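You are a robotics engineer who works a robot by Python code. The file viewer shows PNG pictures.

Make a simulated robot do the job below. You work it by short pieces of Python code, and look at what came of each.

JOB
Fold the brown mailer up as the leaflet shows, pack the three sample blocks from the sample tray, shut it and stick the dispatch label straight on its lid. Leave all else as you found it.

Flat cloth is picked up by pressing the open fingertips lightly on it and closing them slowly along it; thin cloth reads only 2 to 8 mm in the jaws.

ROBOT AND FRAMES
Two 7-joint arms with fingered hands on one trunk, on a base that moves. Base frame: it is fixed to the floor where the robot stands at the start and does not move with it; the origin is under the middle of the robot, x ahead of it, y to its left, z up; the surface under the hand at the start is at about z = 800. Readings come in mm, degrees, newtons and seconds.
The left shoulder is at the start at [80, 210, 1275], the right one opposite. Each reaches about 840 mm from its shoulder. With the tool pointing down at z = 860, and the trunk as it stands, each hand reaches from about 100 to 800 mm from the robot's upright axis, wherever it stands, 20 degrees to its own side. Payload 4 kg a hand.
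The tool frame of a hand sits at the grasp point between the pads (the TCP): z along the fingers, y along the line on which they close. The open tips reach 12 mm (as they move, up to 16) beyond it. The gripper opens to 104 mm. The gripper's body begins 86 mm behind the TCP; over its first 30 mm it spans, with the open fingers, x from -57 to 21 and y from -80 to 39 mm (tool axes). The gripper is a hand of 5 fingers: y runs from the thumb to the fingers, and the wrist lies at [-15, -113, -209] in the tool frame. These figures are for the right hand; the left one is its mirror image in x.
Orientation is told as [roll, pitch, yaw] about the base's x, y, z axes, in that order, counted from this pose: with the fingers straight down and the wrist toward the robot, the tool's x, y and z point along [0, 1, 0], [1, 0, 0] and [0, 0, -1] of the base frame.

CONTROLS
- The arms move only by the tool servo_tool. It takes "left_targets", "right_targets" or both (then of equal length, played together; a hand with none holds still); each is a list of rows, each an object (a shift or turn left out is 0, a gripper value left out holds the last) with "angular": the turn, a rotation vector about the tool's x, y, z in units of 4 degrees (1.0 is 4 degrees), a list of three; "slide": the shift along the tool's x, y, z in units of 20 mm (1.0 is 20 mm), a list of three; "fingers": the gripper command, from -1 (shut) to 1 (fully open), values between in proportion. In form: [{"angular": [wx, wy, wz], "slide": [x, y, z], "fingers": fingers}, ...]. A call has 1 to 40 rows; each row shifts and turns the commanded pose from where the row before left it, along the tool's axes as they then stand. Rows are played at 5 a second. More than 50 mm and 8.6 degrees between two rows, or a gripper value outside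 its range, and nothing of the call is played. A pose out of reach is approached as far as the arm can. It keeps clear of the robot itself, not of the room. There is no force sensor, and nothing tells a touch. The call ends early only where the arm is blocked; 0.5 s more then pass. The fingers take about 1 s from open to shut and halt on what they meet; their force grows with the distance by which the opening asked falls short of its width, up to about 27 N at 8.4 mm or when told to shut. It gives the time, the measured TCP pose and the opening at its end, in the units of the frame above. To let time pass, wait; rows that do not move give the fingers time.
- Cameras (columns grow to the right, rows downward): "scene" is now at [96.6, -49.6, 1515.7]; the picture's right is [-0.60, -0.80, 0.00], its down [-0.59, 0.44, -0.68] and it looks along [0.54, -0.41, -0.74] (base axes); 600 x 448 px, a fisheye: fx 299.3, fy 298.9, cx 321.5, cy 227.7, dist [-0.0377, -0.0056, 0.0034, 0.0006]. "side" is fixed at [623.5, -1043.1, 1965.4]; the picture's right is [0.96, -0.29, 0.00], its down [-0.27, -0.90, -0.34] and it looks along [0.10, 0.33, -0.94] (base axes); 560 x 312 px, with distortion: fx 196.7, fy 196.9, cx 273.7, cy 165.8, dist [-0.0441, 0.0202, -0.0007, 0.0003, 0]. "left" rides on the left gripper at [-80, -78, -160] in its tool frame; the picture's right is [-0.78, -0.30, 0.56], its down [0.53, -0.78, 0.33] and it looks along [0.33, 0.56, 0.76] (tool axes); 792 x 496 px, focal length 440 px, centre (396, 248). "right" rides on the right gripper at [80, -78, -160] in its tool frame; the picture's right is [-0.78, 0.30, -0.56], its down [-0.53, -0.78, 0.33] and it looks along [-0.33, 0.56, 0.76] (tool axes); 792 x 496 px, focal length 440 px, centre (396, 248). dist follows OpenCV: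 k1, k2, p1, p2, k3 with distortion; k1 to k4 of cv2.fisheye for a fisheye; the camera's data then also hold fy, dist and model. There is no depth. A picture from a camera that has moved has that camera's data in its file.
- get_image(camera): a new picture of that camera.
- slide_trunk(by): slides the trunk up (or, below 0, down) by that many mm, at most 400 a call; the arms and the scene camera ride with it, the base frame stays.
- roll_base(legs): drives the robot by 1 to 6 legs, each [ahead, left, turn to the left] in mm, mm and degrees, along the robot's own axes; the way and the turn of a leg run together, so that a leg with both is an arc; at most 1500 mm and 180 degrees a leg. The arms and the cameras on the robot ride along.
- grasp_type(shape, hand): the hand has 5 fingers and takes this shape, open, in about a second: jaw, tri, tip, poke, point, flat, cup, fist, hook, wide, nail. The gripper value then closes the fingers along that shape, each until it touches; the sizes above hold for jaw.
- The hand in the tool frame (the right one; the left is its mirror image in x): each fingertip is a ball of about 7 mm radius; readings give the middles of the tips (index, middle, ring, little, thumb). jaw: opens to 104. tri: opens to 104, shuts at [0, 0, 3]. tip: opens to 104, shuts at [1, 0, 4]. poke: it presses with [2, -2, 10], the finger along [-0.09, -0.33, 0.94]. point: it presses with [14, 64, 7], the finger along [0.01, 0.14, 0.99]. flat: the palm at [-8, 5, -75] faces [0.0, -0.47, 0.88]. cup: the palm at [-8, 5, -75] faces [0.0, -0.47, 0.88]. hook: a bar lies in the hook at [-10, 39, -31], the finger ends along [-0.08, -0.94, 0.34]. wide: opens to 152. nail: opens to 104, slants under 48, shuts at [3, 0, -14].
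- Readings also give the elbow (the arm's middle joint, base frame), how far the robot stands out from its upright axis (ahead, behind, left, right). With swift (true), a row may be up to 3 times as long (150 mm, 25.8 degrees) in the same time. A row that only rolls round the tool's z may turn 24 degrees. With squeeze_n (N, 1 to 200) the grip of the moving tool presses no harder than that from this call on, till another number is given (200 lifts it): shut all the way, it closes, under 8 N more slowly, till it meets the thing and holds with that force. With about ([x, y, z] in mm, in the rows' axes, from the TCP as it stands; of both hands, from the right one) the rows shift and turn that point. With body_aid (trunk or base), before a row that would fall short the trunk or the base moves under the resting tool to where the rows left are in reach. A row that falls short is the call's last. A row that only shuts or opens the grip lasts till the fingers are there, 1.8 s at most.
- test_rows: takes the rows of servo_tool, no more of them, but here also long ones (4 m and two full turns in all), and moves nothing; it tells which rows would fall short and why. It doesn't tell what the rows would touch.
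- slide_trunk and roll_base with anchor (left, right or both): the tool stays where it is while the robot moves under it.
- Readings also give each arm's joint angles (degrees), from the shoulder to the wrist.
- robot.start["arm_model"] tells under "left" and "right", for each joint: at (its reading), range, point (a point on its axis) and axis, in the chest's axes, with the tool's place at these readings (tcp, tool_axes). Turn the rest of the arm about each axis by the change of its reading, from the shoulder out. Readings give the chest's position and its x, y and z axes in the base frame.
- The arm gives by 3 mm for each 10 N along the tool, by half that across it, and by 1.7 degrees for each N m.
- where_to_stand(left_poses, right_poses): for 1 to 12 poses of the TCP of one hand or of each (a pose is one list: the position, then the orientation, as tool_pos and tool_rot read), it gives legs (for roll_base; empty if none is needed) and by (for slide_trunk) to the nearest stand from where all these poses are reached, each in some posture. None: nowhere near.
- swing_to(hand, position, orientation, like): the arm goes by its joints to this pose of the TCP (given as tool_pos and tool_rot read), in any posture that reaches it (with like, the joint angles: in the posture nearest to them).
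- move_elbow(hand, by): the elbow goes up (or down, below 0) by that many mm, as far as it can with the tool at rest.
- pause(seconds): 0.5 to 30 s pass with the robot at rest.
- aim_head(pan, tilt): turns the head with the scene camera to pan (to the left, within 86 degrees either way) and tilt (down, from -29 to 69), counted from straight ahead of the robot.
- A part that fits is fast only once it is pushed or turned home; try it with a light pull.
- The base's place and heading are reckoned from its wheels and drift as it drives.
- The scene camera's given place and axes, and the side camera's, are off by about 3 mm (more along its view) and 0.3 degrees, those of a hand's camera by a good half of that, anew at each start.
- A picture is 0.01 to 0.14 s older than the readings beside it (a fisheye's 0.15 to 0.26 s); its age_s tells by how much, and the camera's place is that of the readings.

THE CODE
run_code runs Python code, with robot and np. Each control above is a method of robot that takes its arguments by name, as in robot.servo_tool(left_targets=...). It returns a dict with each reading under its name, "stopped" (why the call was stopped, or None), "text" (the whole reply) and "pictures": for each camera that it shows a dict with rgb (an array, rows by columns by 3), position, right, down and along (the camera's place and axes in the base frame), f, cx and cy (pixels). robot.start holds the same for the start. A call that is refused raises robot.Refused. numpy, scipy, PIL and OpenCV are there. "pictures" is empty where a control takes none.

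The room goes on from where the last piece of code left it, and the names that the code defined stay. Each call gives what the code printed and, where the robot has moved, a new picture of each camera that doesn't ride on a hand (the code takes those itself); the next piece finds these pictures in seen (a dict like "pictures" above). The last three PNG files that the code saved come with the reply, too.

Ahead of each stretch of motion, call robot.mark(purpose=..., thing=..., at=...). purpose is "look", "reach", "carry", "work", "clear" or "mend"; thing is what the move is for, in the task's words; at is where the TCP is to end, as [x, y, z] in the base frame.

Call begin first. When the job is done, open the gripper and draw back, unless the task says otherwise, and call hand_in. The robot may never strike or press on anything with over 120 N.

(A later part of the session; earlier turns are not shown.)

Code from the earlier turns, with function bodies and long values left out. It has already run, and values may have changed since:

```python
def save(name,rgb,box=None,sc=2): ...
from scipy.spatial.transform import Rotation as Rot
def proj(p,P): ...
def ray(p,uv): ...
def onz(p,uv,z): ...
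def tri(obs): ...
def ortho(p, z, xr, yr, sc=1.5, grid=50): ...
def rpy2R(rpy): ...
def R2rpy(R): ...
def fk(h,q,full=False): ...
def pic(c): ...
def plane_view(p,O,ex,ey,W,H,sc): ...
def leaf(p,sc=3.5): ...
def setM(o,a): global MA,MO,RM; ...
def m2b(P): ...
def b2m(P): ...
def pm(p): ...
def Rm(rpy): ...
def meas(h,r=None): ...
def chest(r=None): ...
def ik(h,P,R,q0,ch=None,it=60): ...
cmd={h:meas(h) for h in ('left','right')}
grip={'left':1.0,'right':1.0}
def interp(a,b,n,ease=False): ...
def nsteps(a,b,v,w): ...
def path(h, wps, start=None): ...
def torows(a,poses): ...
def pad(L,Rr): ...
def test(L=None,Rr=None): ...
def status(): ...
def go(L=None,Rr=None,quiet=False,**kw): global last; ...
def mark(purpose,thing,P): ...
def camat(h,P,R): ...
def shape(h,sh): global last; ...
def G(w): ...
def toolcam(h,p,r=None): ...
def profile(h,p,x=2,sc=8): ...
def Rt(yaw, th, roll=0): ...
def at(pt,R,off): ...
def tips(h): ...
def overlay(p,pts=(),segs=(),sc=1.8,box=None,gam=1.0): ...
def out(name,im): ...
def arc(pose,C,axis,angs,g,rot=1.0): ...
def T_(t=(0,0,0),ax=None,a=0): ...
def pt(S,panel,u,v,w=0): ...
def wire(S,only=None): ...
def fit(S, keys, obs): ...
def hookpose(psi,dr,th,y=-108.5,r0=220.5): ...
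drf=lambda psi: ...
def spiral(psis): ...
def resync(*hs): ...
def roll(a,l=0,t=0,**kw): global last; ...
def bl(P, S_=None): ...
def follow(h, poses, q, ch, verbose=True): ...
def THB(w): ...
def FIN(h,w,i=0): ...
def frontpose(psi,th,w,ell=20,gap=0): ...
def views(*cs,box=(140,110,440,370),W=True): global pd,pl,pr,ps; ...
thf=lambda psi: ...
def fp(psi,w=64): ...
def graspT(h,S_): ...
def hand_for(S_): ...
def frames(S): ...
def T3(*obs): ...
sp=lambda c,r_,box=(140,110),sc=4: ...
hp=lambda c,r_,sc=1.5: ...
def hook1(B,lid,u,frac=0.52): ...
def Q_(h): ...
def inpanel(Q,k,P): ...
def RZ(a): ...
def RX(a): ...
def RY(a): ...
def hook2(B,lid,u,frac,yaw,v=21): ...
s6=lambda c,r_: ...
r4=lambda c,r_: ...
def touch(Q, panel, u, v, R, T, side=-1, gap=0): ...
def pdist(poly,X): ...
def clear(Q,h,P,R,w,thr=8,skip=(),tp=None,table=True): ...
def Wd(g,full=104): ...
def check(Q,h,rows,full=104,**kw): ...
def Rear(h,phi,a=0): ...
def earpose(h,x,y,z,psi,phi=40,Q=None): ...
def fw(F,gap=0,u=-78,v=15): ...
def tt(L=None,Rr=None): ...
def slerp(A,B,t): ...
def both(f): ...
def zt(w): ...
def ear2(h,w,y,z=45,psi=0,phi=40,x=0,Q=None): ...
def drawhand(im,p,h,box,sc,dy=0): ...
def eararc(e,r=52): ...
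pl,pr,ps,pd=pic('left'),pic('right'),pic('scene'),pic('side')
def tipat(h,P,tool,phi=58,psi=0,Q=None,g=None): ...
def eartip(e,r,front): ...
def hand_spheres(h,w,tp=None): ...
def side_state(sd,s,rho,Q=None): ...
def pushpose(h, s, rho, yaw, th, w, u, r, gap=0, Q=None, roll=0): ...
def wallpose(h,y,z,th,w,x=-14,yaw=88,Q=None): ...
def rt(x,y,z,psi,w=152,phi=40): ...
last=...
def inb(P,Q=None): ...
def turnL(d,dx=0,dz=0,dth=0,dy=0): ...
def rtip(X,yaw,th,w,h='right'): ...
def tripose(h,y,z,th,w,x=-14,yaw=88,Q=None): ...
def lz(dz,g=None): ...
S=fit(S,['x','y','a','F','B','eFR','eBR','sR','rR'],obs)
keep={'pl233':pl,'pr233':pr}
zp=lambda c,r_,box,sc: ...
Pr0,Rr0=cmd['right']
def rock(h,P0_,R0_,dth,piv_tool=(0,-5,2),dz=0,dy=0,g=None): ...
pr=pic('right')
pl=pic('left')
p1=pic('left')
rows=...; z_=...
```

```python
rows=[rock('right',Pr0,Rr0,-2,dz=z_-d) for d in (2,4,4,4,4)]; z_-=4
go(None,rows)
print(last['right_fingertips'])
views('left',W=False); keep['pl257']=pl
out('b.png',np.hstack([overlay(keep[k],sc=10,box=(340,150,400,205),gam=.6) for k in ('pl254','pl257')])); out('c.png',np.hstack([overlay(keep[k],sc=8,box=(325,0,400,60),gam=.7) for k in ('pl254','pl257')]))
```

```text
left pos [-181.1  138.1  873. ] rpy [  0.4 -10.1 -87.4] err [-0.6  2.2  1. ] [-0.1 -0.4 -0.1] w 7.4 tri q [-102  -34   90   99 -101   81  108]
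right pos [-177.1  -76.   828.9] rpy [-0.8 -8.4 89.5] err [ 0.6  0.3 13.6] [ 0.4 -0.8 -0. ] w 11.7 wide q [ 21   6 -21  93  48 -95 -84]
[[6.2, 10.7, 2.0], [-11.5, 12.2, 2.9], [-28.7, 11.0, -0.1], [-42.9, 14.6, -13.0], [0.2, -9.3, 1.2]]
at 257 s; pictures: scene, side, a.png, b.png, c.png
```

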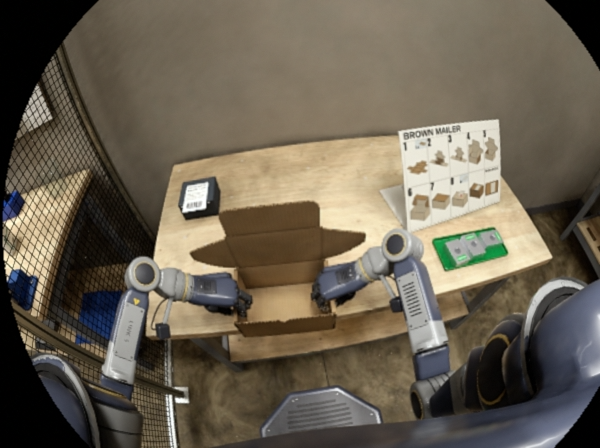

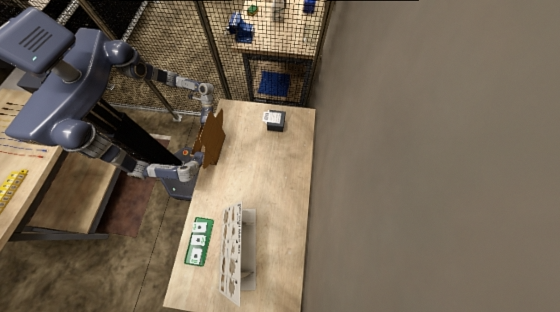

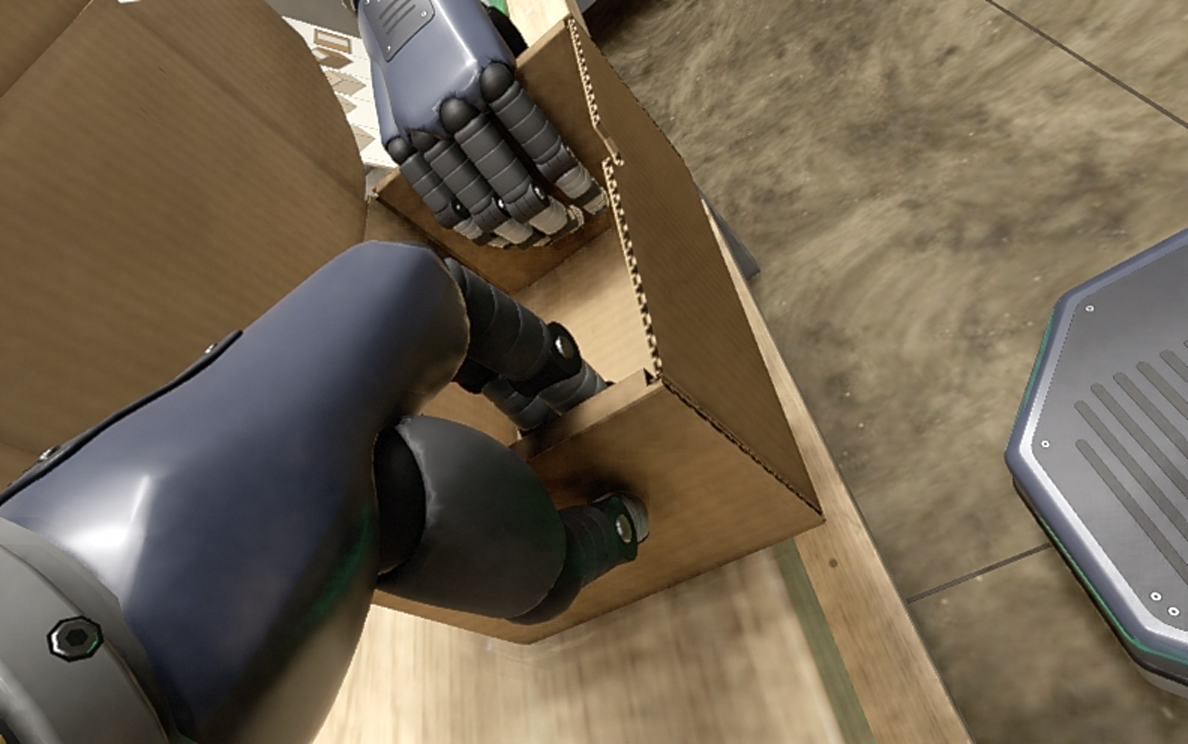

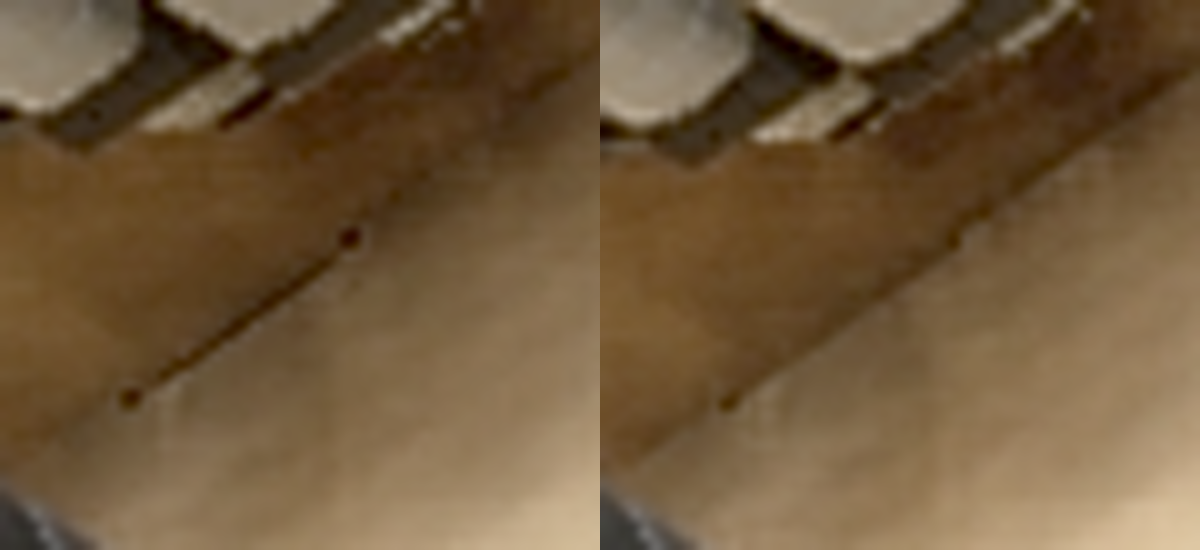

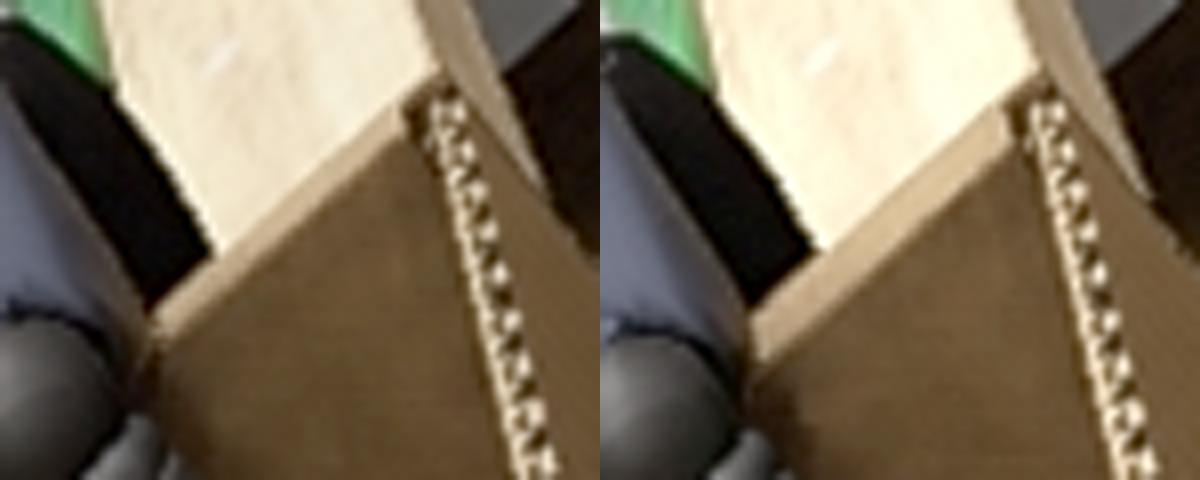

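```python
rows=[rock('right',Pr0,Rr0,-2,dz=z_+d) for d in (4,8,11.5)]; z_+=11.5
go(None,rows)
views('left','right',W=False); keep['pl258']=pl
out('c.png',np.hstack([overlay(keep[k],sc=10,box=(340,150,400,205),gam=.6) for k in ('pl257','pl258')]))
```

```text
left pos [-180.9  138.1  873. ] rpy [  0.3 -10.1 -87.3] err [-0.4  2.2  1. ] [-0.1 -0.3 -0. ] w 7.4 tri q [-102  -34   90   99 -101   81  108]
right pos [-175.6  -76.2  829.6] rpy [-0.3 -8.  89.5] err [2.1 0.1 2.8] [-0.  -0.3  0. ] w 11.3 wide q [ 21   6 -21  94  48 -96 -83]
at 258 s; pictures: scene, side, a.png, b.png, c.png
```

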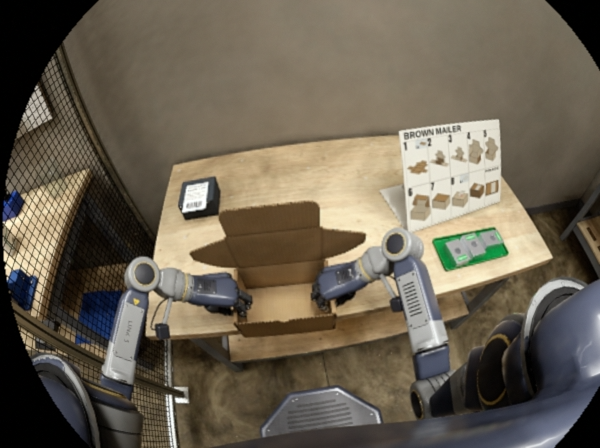

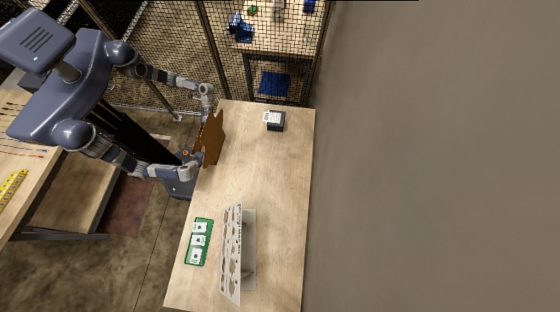

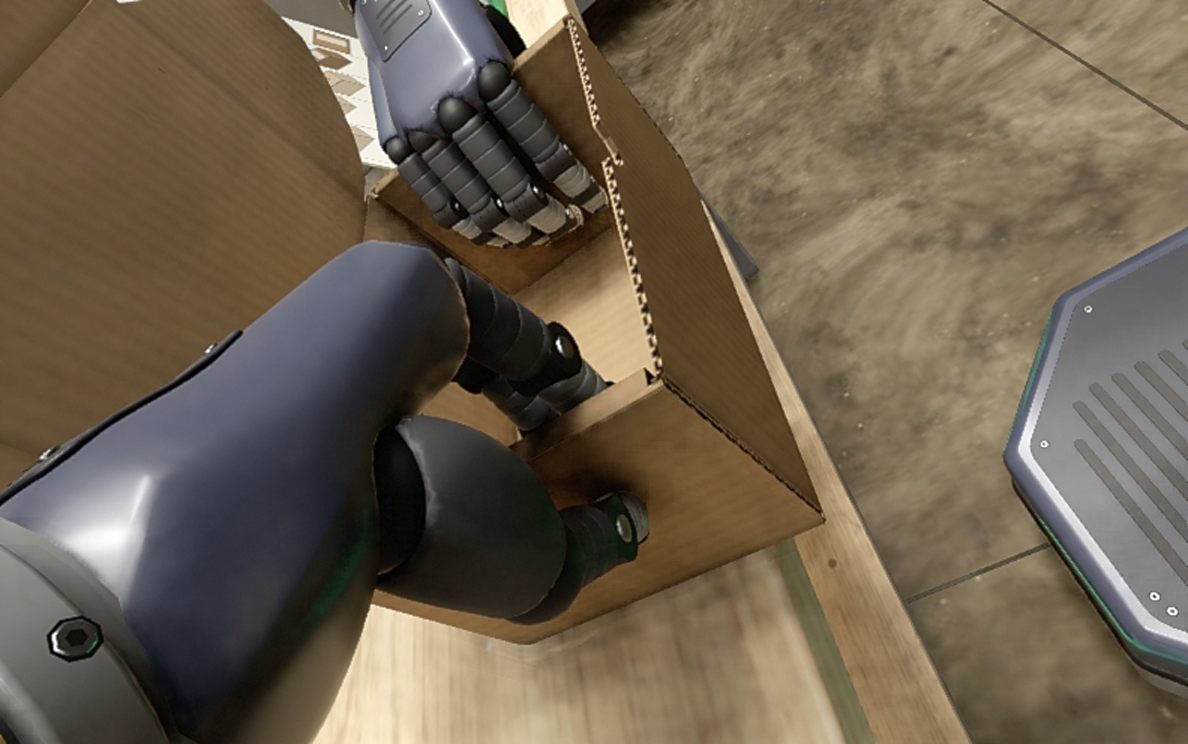

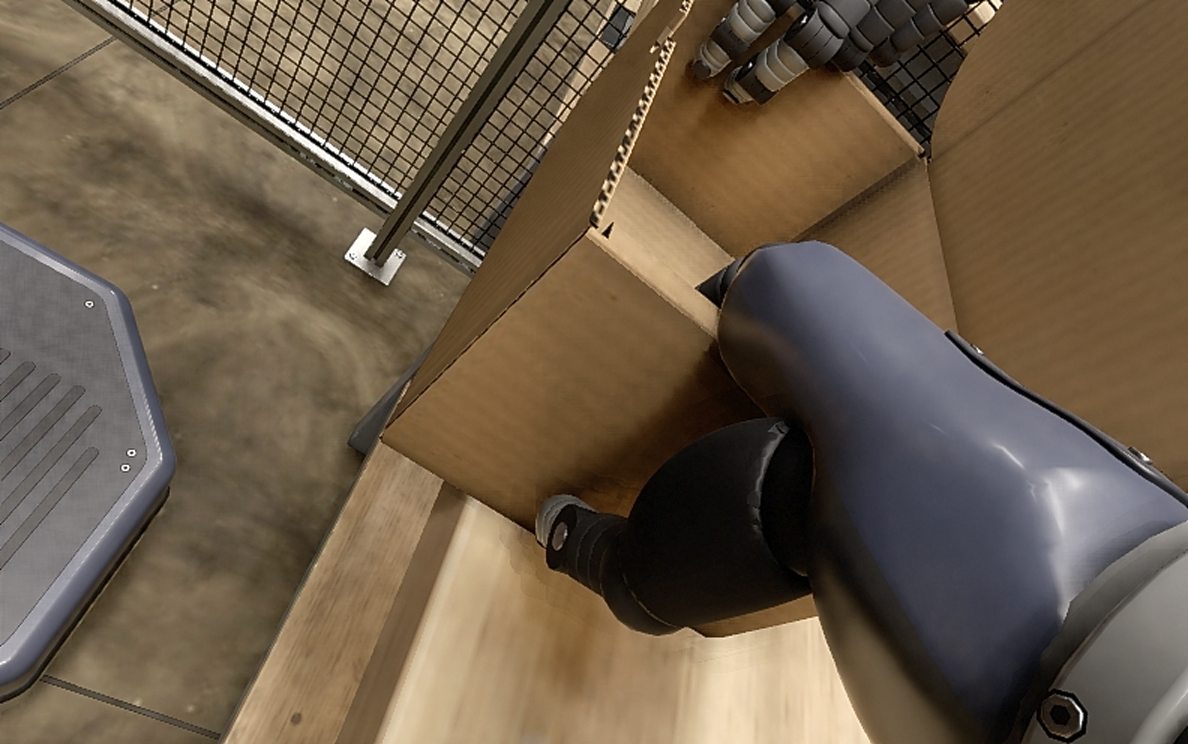

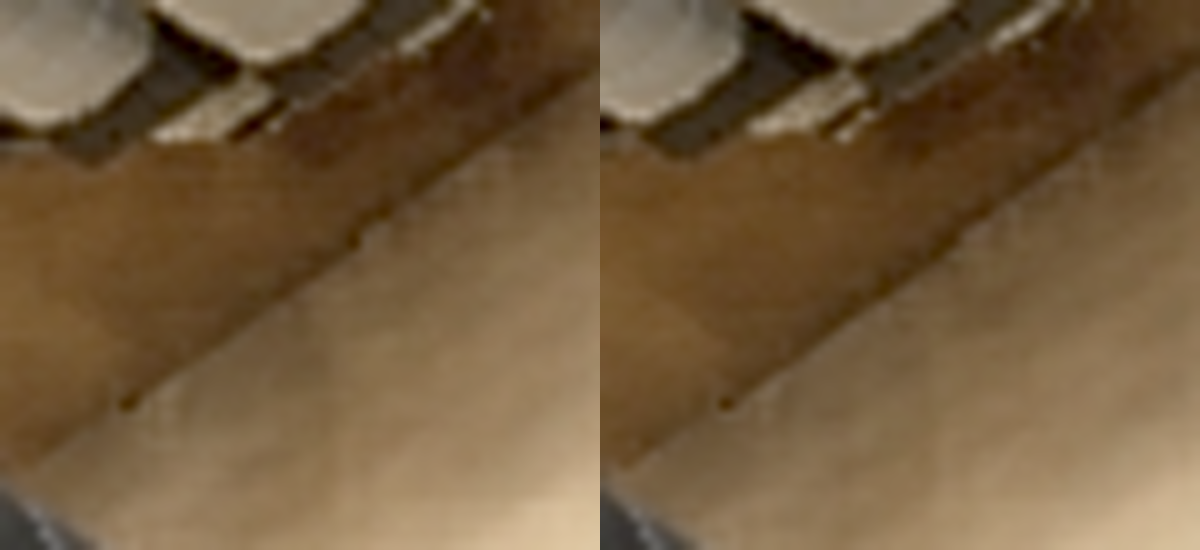

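```python
obs=[(pl,'sL',(-68.3,104),hp(664,384)),(pl,'sL',(-68.3,0),hp(825,520)),(pl,'sL',(68.3,0),hp(530,644)),(pl,'F',(-102.5,-105),hp(572,18)),(pl,'B',(102.5,-105),hp(369,194)),
(pr,'sR',(-68.3,-104),hp(590,232)),(pr,'sR',(-68.3,0),hp(380,439)),(pr,'sR',(68.3,0),hp(712,637)),(pr,'B',(102.5,105),hp(927,160))]
S.update(tL=90,rL=90,tR=90,rR=90,sL=90,sR=90,eFL=90,eBL=90,eFR=90,eBR=90)
S=fit(S,['x','y','a','F','B'],obs)
out('a.png',overlay(ps,sc=12,box=(425,215,525,285))); out('b.png',overlay(pd,sc=18,box=(175,210,230,275))); out('c.png',overlay(keep['pl233'],sc=1.5,gam=.8) if False else overlay(p1,sc=1.5))
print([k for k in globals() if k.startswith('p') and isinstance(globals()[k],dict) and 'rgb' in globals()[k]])
```

```text
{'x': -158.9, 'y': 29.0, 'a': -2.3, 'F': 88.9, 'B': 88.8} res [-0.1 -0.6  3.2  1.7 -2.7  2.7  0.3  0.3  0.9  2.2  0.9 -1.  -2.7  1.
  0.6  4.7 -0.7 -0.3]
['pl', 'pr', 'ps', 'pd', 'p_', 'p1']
at 258 s; pictures: a.png, b.png, c.png
```

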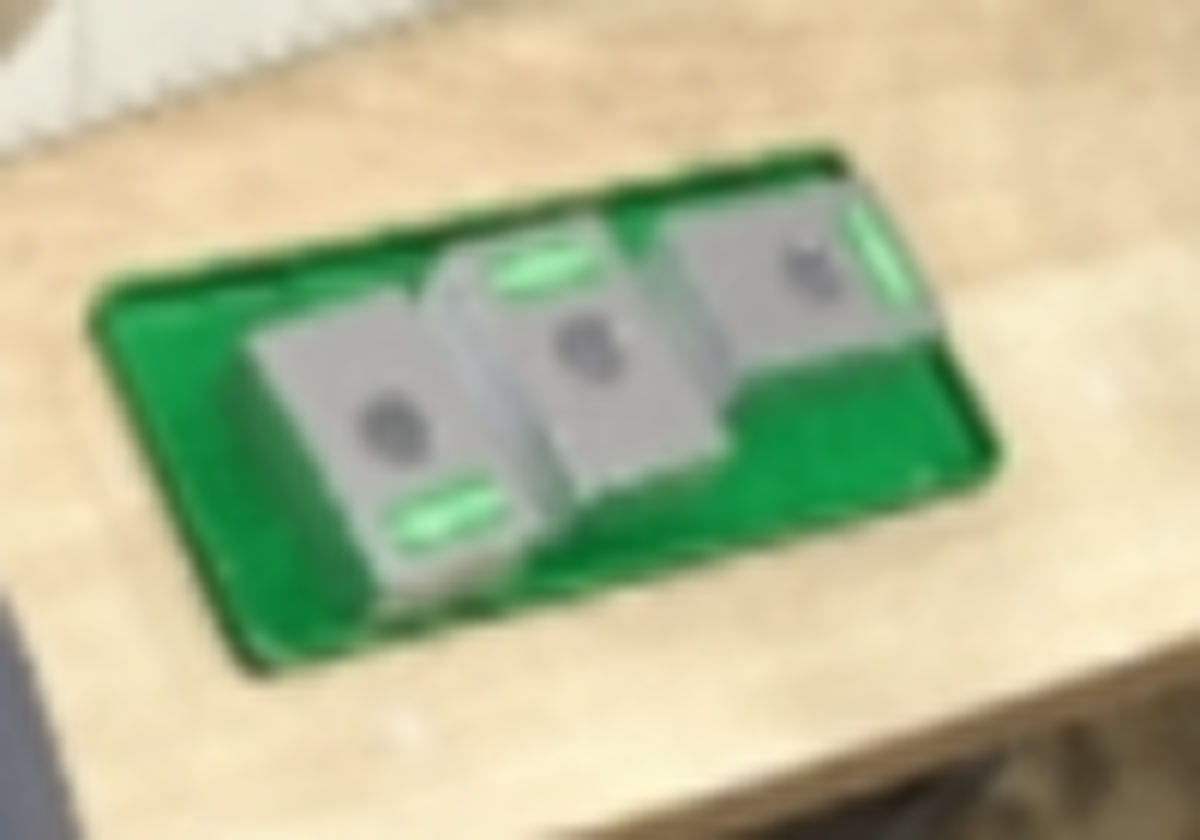

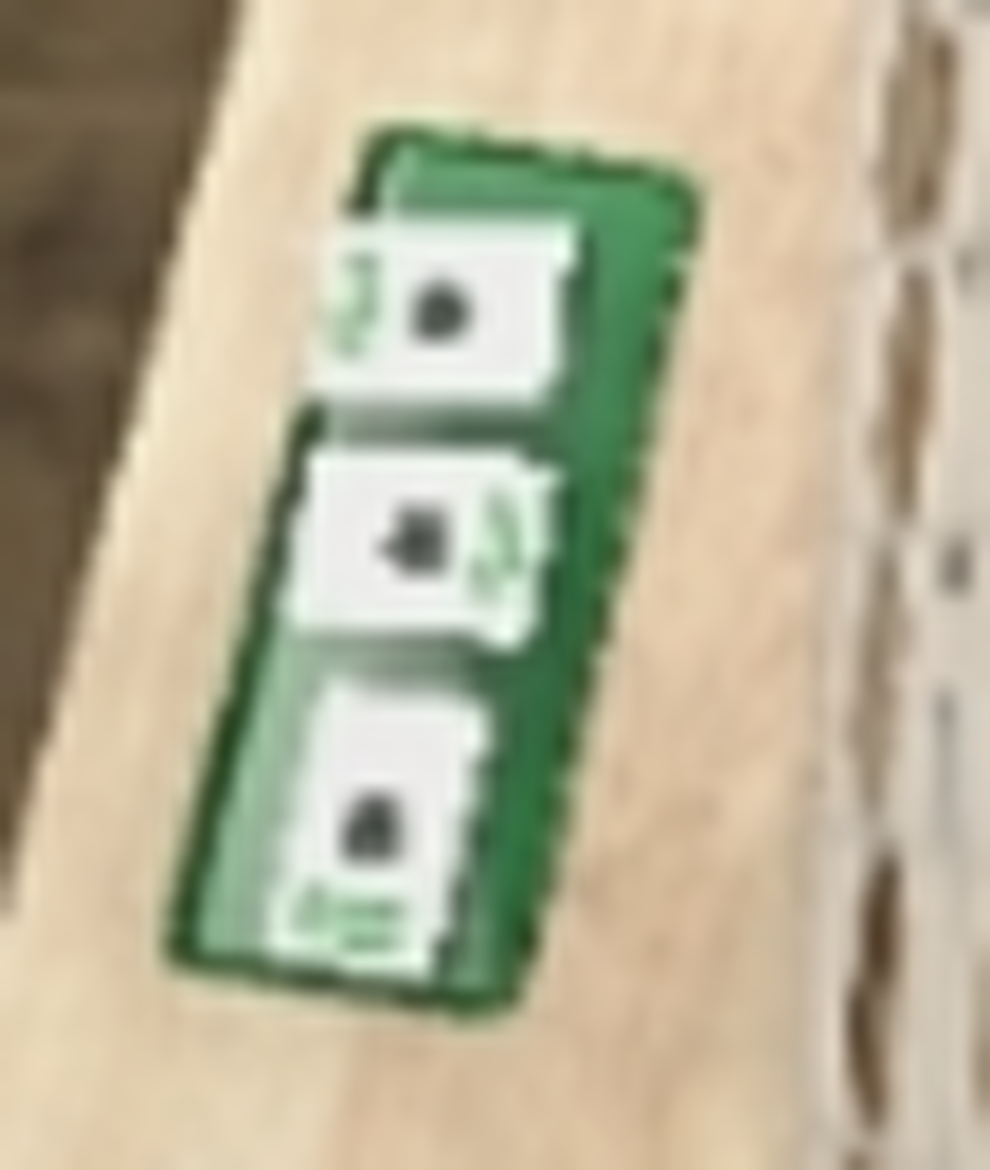

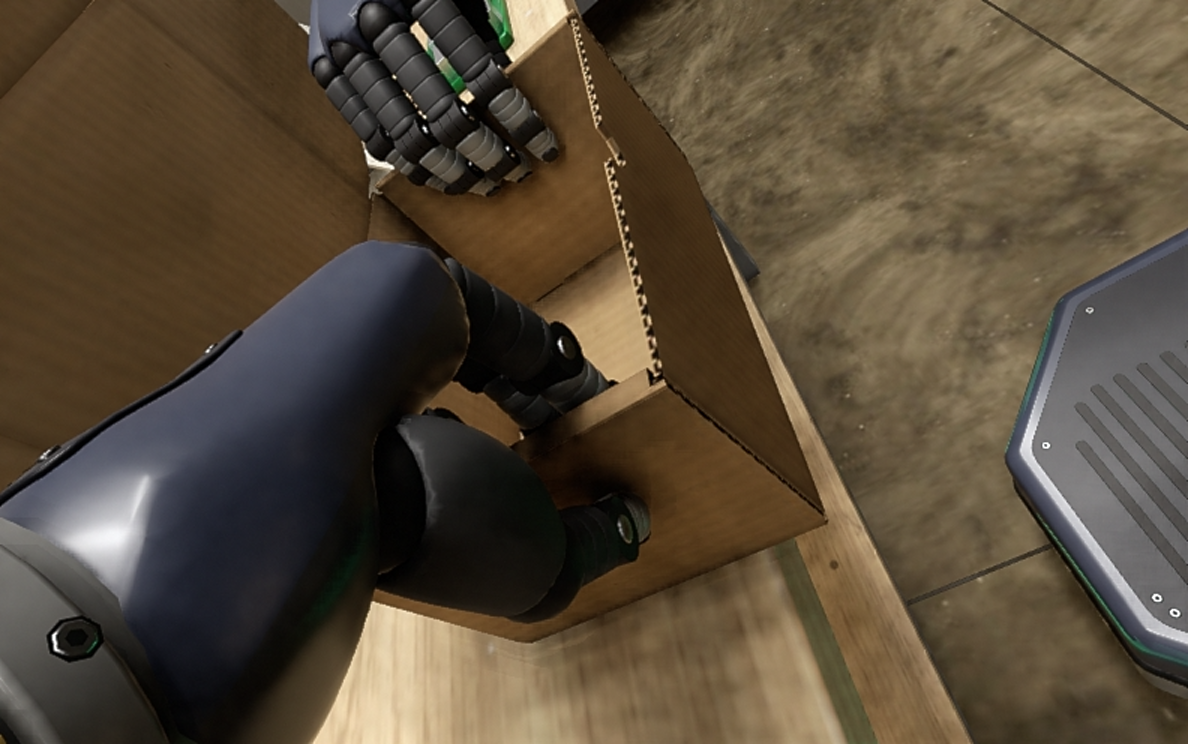

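```python
zs=lambda c,r_:zp(c,r_,(425,215),12); zd=lambda c,r_:zp(c,r_,(175,210),18)
sc_={1:[(395,428),(248,345),(400,292),(545,530),(378,590)],2:[(590,350),(445,248),(595,215),(733,440),(580,492)],3:[(812,272),(660,215),(860,180),(945,325),(735,370)]}
sd_={1:[(440,312),(580,222),(548,403),(305,395),(335,215)],2:[(418,543),(560,465),(528,648),(280,628),(310,448)],3:[(372,828),(492,700),(435,980),(270,955),(322,683)]}
def tri2(p1_,u1,p2_,u2):
    o1,d1=ray(pm(p1_),u1); o2,d2=ray(pm(p2_),u2); t=np.linalg.lstsq(np.c_[d1,-d2],o2-o1,rcond=None)[0]; a_,b_=o1+d1*t[0],o2+d2*t[1]; return (a_+b_)/2,np.linalg.norm(a_-b_)
for k in (1,2,3):
    for a_,b_ in zip(sc_[k],sd_[k]):
        X,e=tri2(ps,zs(*a_),pd,zd(*b_)); print(k,X.round(),round(e,1),'| z=848: scene',onz(pm(ps),zs(*a_),848)[:2].round(),'side',onz(pm(pd),zd(*b_),848)[:2].round())
for a_,b_ in zip([(95,295),(840,145),(1005,465),(255,680)],[(705,185),(510,1020),(165,965),(375,125)]):
    X,e=tri2(ps,zs(*a_),pd,zd(*b_)); print('tray',X.round(),round(e,1))
```

```text
1 [ -86. -462.  838.] 3.9 | z=848: scene [ -91. -454.] side [ -84. -464.]
1 [ -53. -432.  835.] 2.6 | z=848: scene [ -61. -425.] side [ -48. -432.]
1 [ -48. -484.  835.] 3.8 | z=848: scene [ -55. -473.] side [ -45. -485.]
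1 [-121. -492.  837.] 5.3 | z=848: scene [-125. -481.] side [-119. -494.]
1 [-127. -439.  838.] 3.8 | z=848: scene [-131. -431.] side [-124. -441.]
2 [ -76. -528.  838.] 4.6 | z=848: scene [ -80. -518.] side [ -73. -530.]
2 [ -39. -501.  838.] 3.6 | z=848: scene [ -45. -491.] side [ -37. -502.]
2 [ -36. -552.  835.] 4.8 | z=848: scene [ -43. -540.] side [ -33. -553.]
2 [-110. -557.  839.] 6.1 | z=848: scene [-113. -547.] side [-108. -559.]
2 [-114. -506.  839.] 6.6 | z=848: scene [-117. -496.] side [-113. -508.]
3 [ -68. -607.  840.] 4.8 | z=848: scene [ -71. -597.] side [ -66. -608.]
3 [ -42. -568.  840.] 3.6 | z=848: scene [ -46. -559.] side [ -40. -569.]
3 [ -40. -645.  835.] 5.2 | z=848: scene [ -47. -629.] side [ -38. -645.]
3 [ -89. -645.  836.] 5.0 | z=848: scene [ -95. -632.] side [ -87. -645.]
3 [ -92. -569.  840.] 8.9 | z=848: scene [ -94. -558.] side [ -92. -572.]
tray [ -21. -413.  816.] 3.3
tray [ -20. -655.  823.] 2.9
tray [-126. -655.  821.] 4.5
tray [-131. -411.  816.] 1.3
at 258 s; pictures: none, as the robot has not moved
```

```python
def boxmove(h,S0,S1,t,dz):
    P,R=cmd[h]; c0=np.array([S0['x'],S0['y'],0]); c1=np.array([S1['x'],S1['y'],0]); Rz=RZ((S1['a']-S0['a'])*t)
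    return (c0+(c1-c0)*t+Rz@(P-c0)+[0,0,dz],Rz@R,grip[h])
S1=dict(S); S1.update(x=-112,y=22,a=0)
prof=[(0.04,2.5),(0.2,4),(0.45,4),(0.7,4),(0.92,3),(1,1)]
L=[boxmove('left',S,S1,t,dz) for t,dz in prof]; Rr=[boxmove('right',S,S1,t,dz) for t,dz in prof]
print(tt(L,Rr))
mark('carry','mailer',Rr[-1][0])
go(L,Rr); S=S1
# plan picks and places
BLK={1:(-87,-462,5.5),2:(-75,-529,4),3:(-66,-607,1)}
def Rtr(yaw,th,roll): return Rt(yaw,th,roll)
for r_ in (-20,20): print(r_,Rt(90,8,r_).round(2).T)
```

```text
left hand would fall short: row 4, 5, 6 (row 4: joint 1 at its end (1 is at the shoulder); short by 11.0 mm and 0.0 degrees; another posture of the arm reaches the last pose; with body_aid the robot looks for a place from which the rows are in reach)
left pos [-163.1  135.1  875.3] rpy [ -0.1 -10.1 -85.8] err [-25.3   7.1   2.3] [-0.1  0.1 -0.9] w 7.7 tri q [-106  -37   92   96  -99   78  110]
right pos [-142.9  -79.9  830.6] rpy [-0.1 -7.7 91.5] err [-16.4   4.1   2.8] [-0.3 -0.1 -0.3] w 10.0 wide q [ 24  14 -26  86  51 -95 -83]
-20 [[-0.94  0.05 -0.34]
 [ 0.    0.99  0.14]
 [ 0.34  0.13 -0.93]]
20 [[-0.94 -0.05  0.34]
 [ 0.    0.99  0.14]
 [-0.34  0.13 -0.93]]
at 259 s; pictures: scene, side
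```

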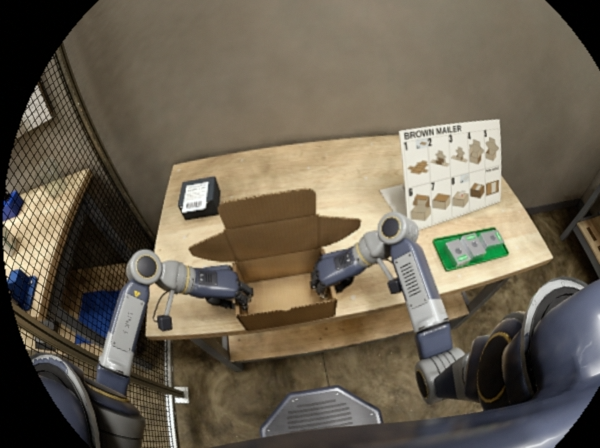

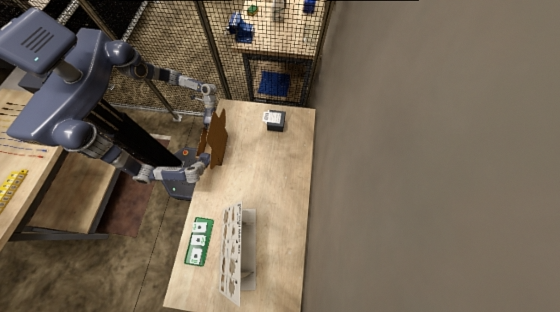

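```python
print(last['text'][:700])
print(L[3][0],Rr[3][0],meas('left')[0],meas('right')[0])
views('left','right',W=False)
```

```text
time: 259.5
left_tool_pos: [422.6, -296.7, 875.3]
left_tool_rot: [-0.1, -10.1, -110.3]
left_grip_width: 7.7
left_shape: tri
left_fingertips: [[-9.3, 11.1, 5.2], [8.9, 12.2, 3.7], [24.9, -5.4, -65.2], [36.9, -5.7, -69.7], [0.0, -8.2, 2.2]]
left_joint angles: [-106.4, -36.7, 91.9, 96.4, -99.4, 78.3, 110.1]
left_elbow: [280.1, 49.6, 1015.4]
left hand out of reach, approached as far as the arm can: row 4 (row 4: joint 1 at its end (1 is at the shoulder); short by 11.0 mm and 0.0 degrees)
right_tool_pos: [351.8, -500.7, 830.6]
right_tool_rot: [-0.1, -7.7, 67.0]
right_grip_width: 10.0
right_shape: wide
right_fingertips: [[6.5, 10.8, 3.0], [-11.8, 11.3, 2.6], [-27.8, 12.1, 0.1], [-42.7, 15.6, -13.0
[-150.64165941  130.37561863  876.        ] [-141.88682059  -81.71484709  830.83854525] [-163.11735267  135.1015179   875.3       ] [-142.94518914  -79.89086294  830.6       ]
at 259 s; pictures: a.png, b.png
```

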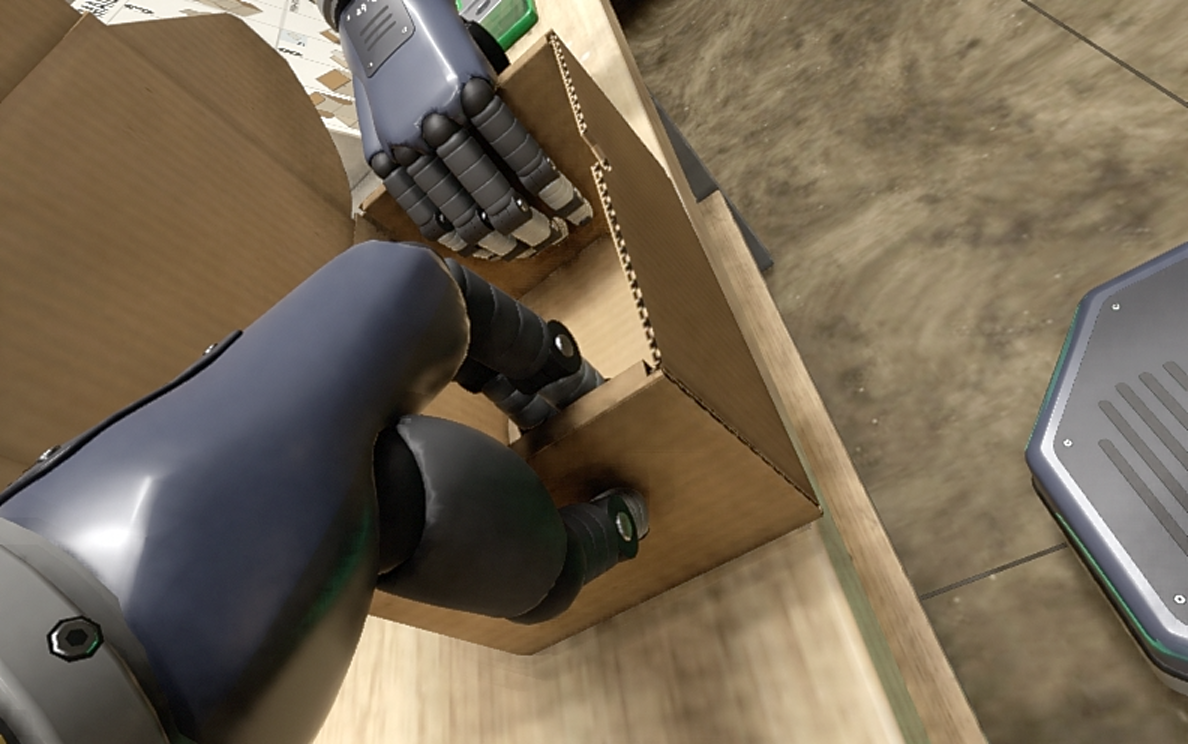

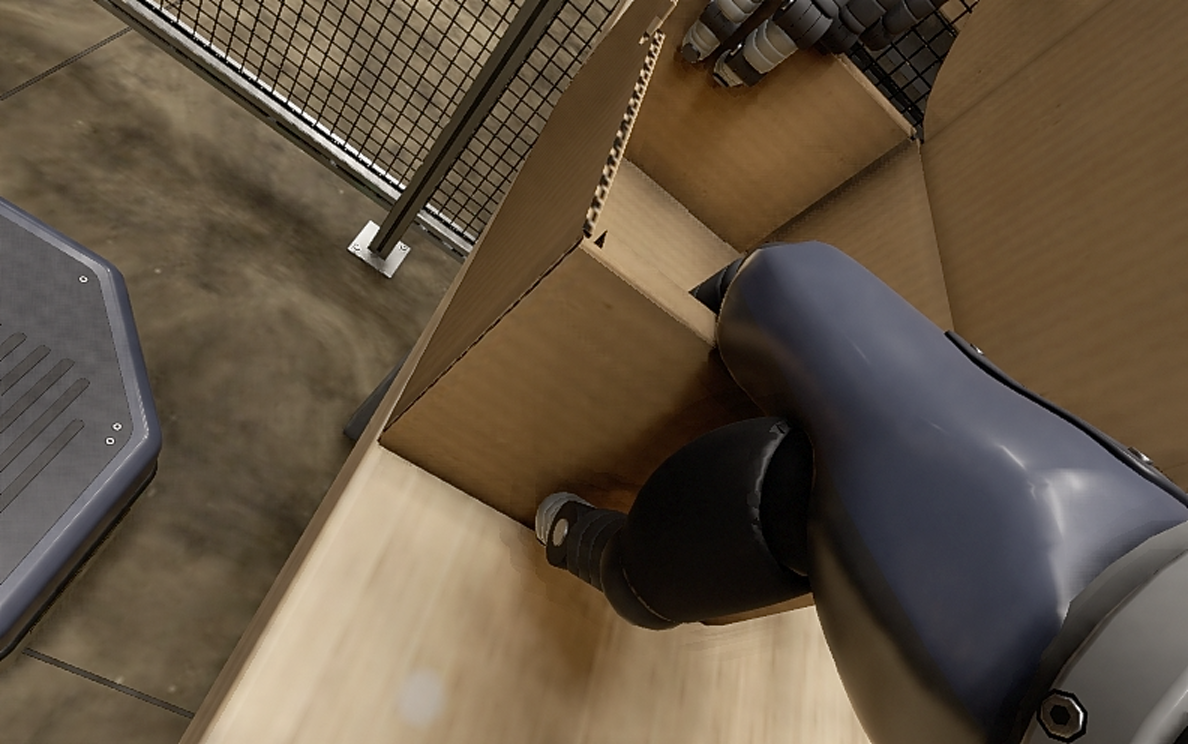

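```python
z0={'slide':[0,0,0],'angular':[0,0,0]}
r_=robot.test_rows(left_targets=[z0],right_targets=[z0]); print(r_['text'])
print([m2b(p).round() for p in tips('left')]); print([m2b(p).round() for p in tips('right')])
obs=[(pl,'sL',(-68.3,104),hp(662,371)),(pl,'sL',(-68.3,0),hp(821,513)),(pl,'sL',(68.3,0),hp(527,656)),(pl,'F',(-102.5,-105),hp(553,35)),(pl,'B',(102.5,-105),hp(356,213)),
(pr,'sR',(-68.3,-104),hp(583,242)),(pr,'sR',(-68.3,0),hp(379,442)),(pr,'B',(102.5,105),hp(918,140))]
S=fit(S,['x','y','a','F','B'],obs)
_go=go
def go(L=None,Rr=None,quiet=False,chk=True,**kw):
    if chk:
        t_=tt(L,Rr)
        if 'every row is in reach' not in t_ and 'body_aid' not in kw: print('NOT RUN:',t_); return False
    ok=_go(L,Rr,quiet=quiet,**kw)
    if 'out of reach' in last['text']: print('FELL SHORT',[l for l in last['text'].split('\n') if 'out of reach' in l]); return False
    return ok
```

```text
every row is in reach
left fingertips at the last pose, as now bent (base frame): [[409.0, -303.0, 871.0], [425.0, -311.0, 874.0], [451.0, -289.0, 937.0], [462.0, -291.0, 942.0], [424.0, -288.0, 871.0]]
right fingertips at the last pose, as now bent (base frame): [[351.0, -489.0, 829.0], [367.0, -495.0, 830.0], [383.0, -502.0, 833.0], [397.0, -506.0, 846.0], [349.0, -510.0, 828.0]]
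[array([ 410., -305.,  872.]), array([ 427., -312.,  874.]), array([ 452., -290.,  938.]), array([ 464., -293.,  943.]), array([ 425., -289.,  872.])]
[array([ 350., -488.,  829.]), array([ 367., -495.,  830.]), array([ 382., -501.,  832.]), array([ 396., -505.,  846.]), array([ 348., -509.,  828.])]
{'x': -132.3, 'y': 26.1, 'a': 2.2, 'F': 88.7, 'B': 89.0} res [-0.5  1.5  2.   0.8 -1.   1.1  0.   0.1 -0.   1.2  0.2  0.3 -3.   2.3
 -2.1  0.9]
at 259 s; pictures: scene, side
```

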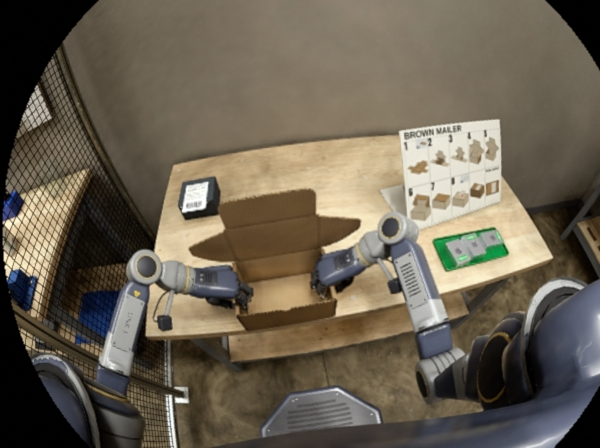

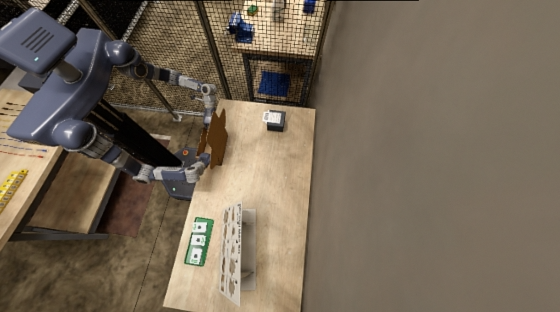

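```python
P_,R_=meas('left'); cmd['left']=(P_+[-1.8,0.7,-0.8],R_); cmd['right']=Rr[3][:2]
S1=dict(S); S1.update(x=-114,y=24,a=0.5)
def lmove(t,dz):
    P,R,g=boxmove('left',S,S1,t,dz); return (P+np.array([3.5,-2.5,0])*t,RZ(9*min(1,t*1.5))@R,g)
prof=[(0.2,0),(0.45,0),(0.7,0),(0.9,-1.5),(1,-3)]
L=[lmove(t,dz) for t,dz in prof]; Rr=[boxmove('right',S,S1,t,dz) for t,dz in prof]
mark('carry','mailer',Rr[-1][0])
if go(L,Rr): S=S1
views('left','right','scene',box=(160,160,460,420))
```

```text
NOT RUN: left hand would fall short: row 4 (row 4: joint 1 at its end (1 is at the shoulder); short by 4.0 mm and 0.0 degrees; another posture of the arm reaches the last pose; with body_aid the robot looks for a place from which the rows are in reach)
at 259 s; pictures: scene, side, a.png, b.png, c.png
```

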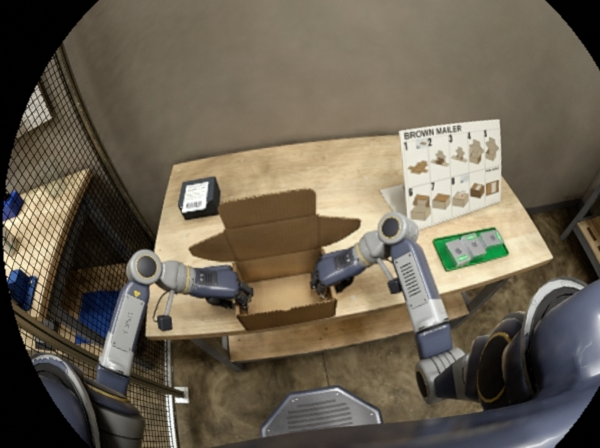

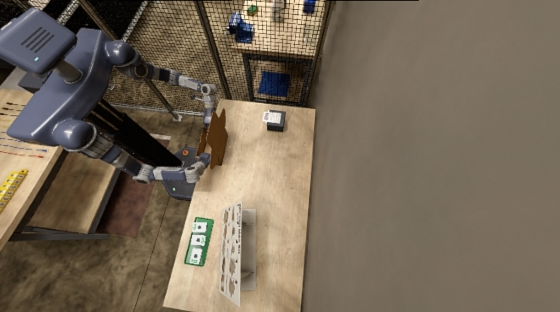

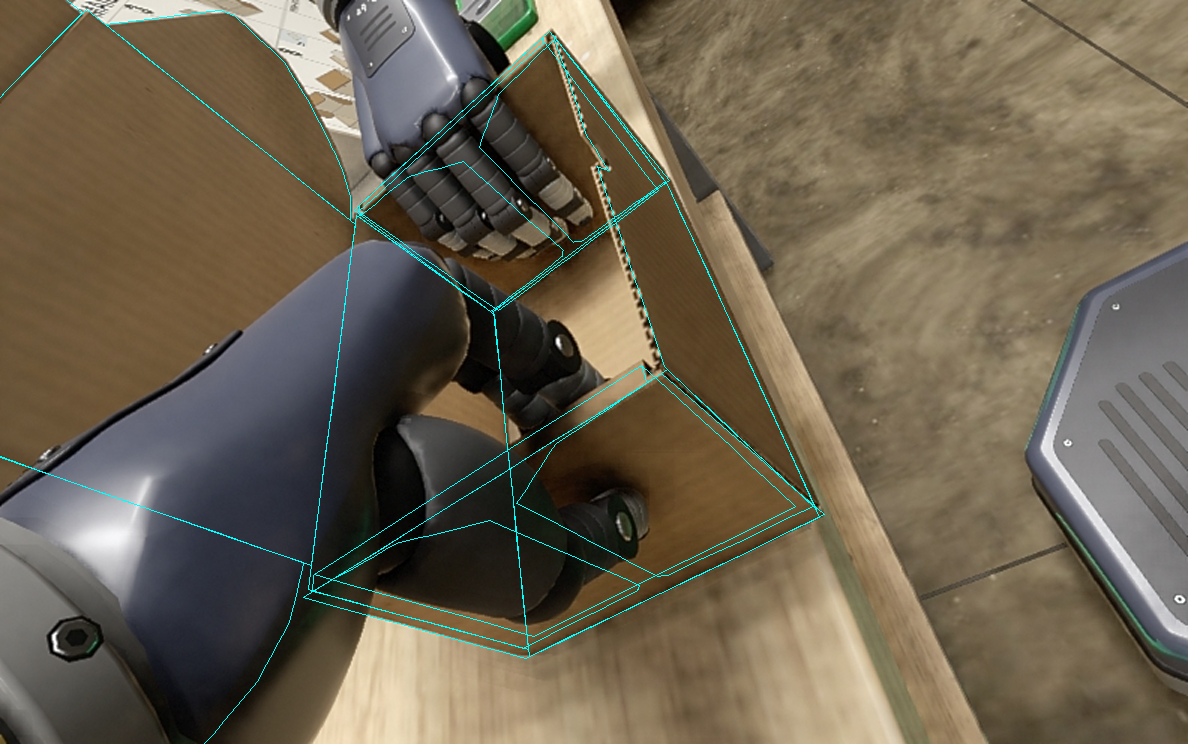

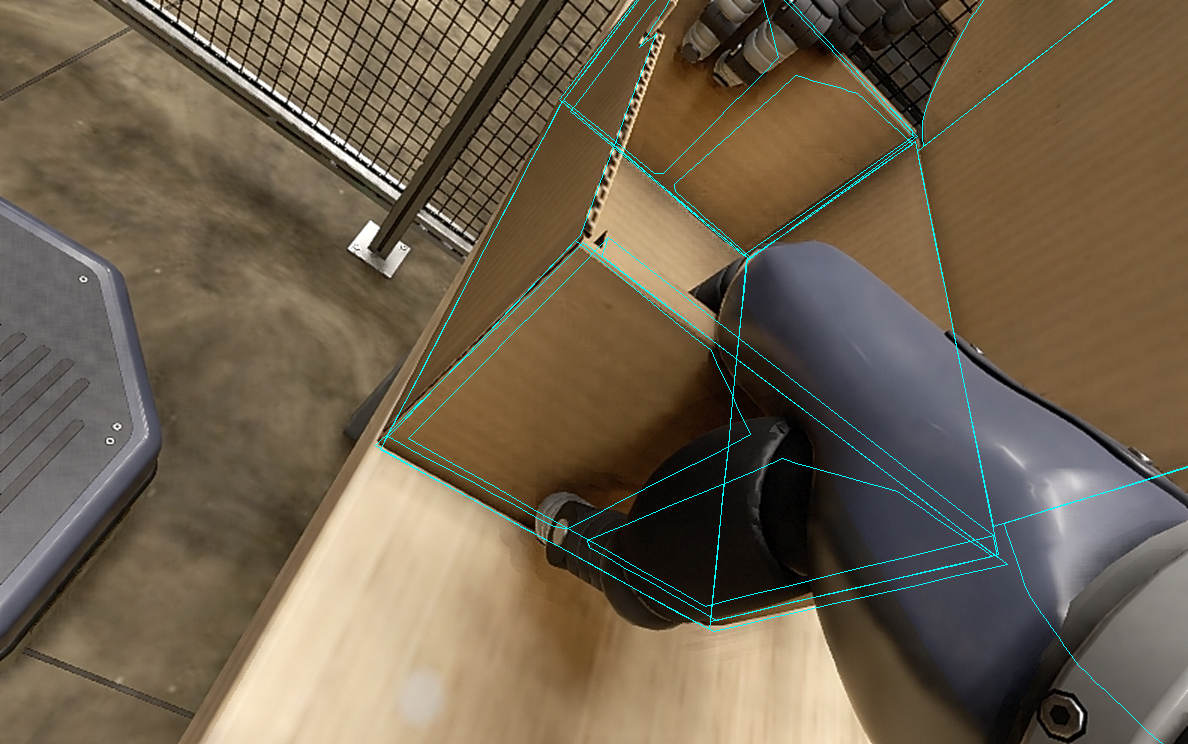

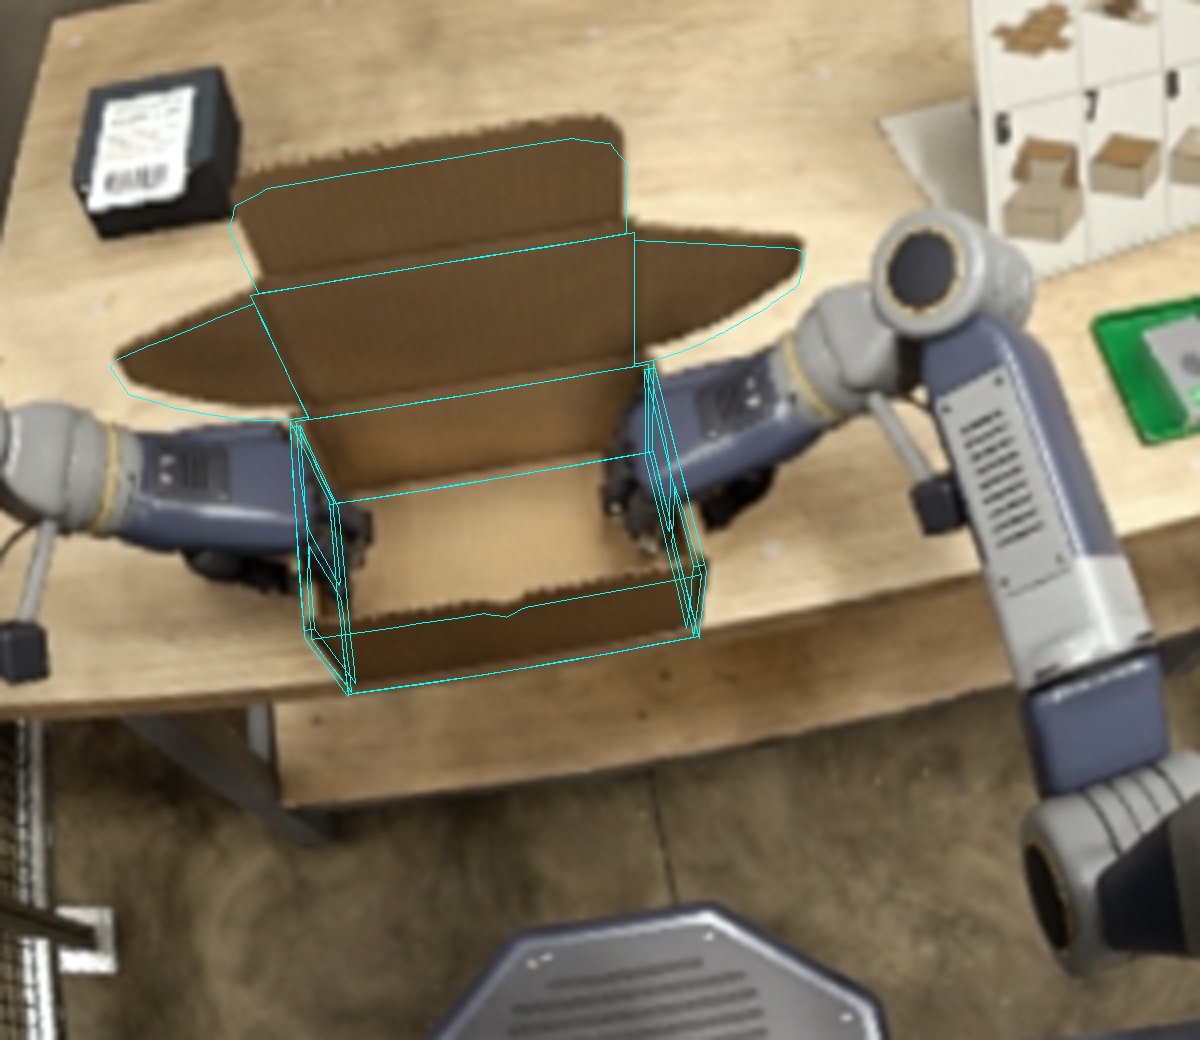

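```python
S1=dict(S); S1.update(x=-118,y=25,a=1.0)
def lmove(t,dz):
    P,R,g=boxmove('left',S,S1,t,dz); return (P+np.array([2,-2.5,0])*t,RZ(11*min(1,t*1.25))@R,g)
prof=[(0.2,0),(0.45,0),(0.7,0),(0.9,-1.5),(1,-3)]
L=[lmove(t,dz) for t,dz in prof]; Rr=[boxmove('right',S,S1,t,dz) for t,dz in prof]
mark('carry','mailer',Rr[-1][0])
if go(L,Rr): S=S1
views('left','right',box=(160,160,460,420))
```

```text
left pos [-146.9  132.9  874.8] rpy [  0.3 -10.3 -76.4] err [-0.6  0.   3.3] [-0.1 -0.4 -0.3] w 6.5 tri q [-104  -35   91   98 -104   73  117]
right pos [-130.   -80.6  830.7] rpy [-0.3 -7.8 90.5] err [-0.1  2.   2.9] [-0.2 -0.3  0.6] w 10.0 wide q [ 23  16 -26  84  52 -93 -82]
at 261 s; pictures: scene, side, a.png, b.png
```

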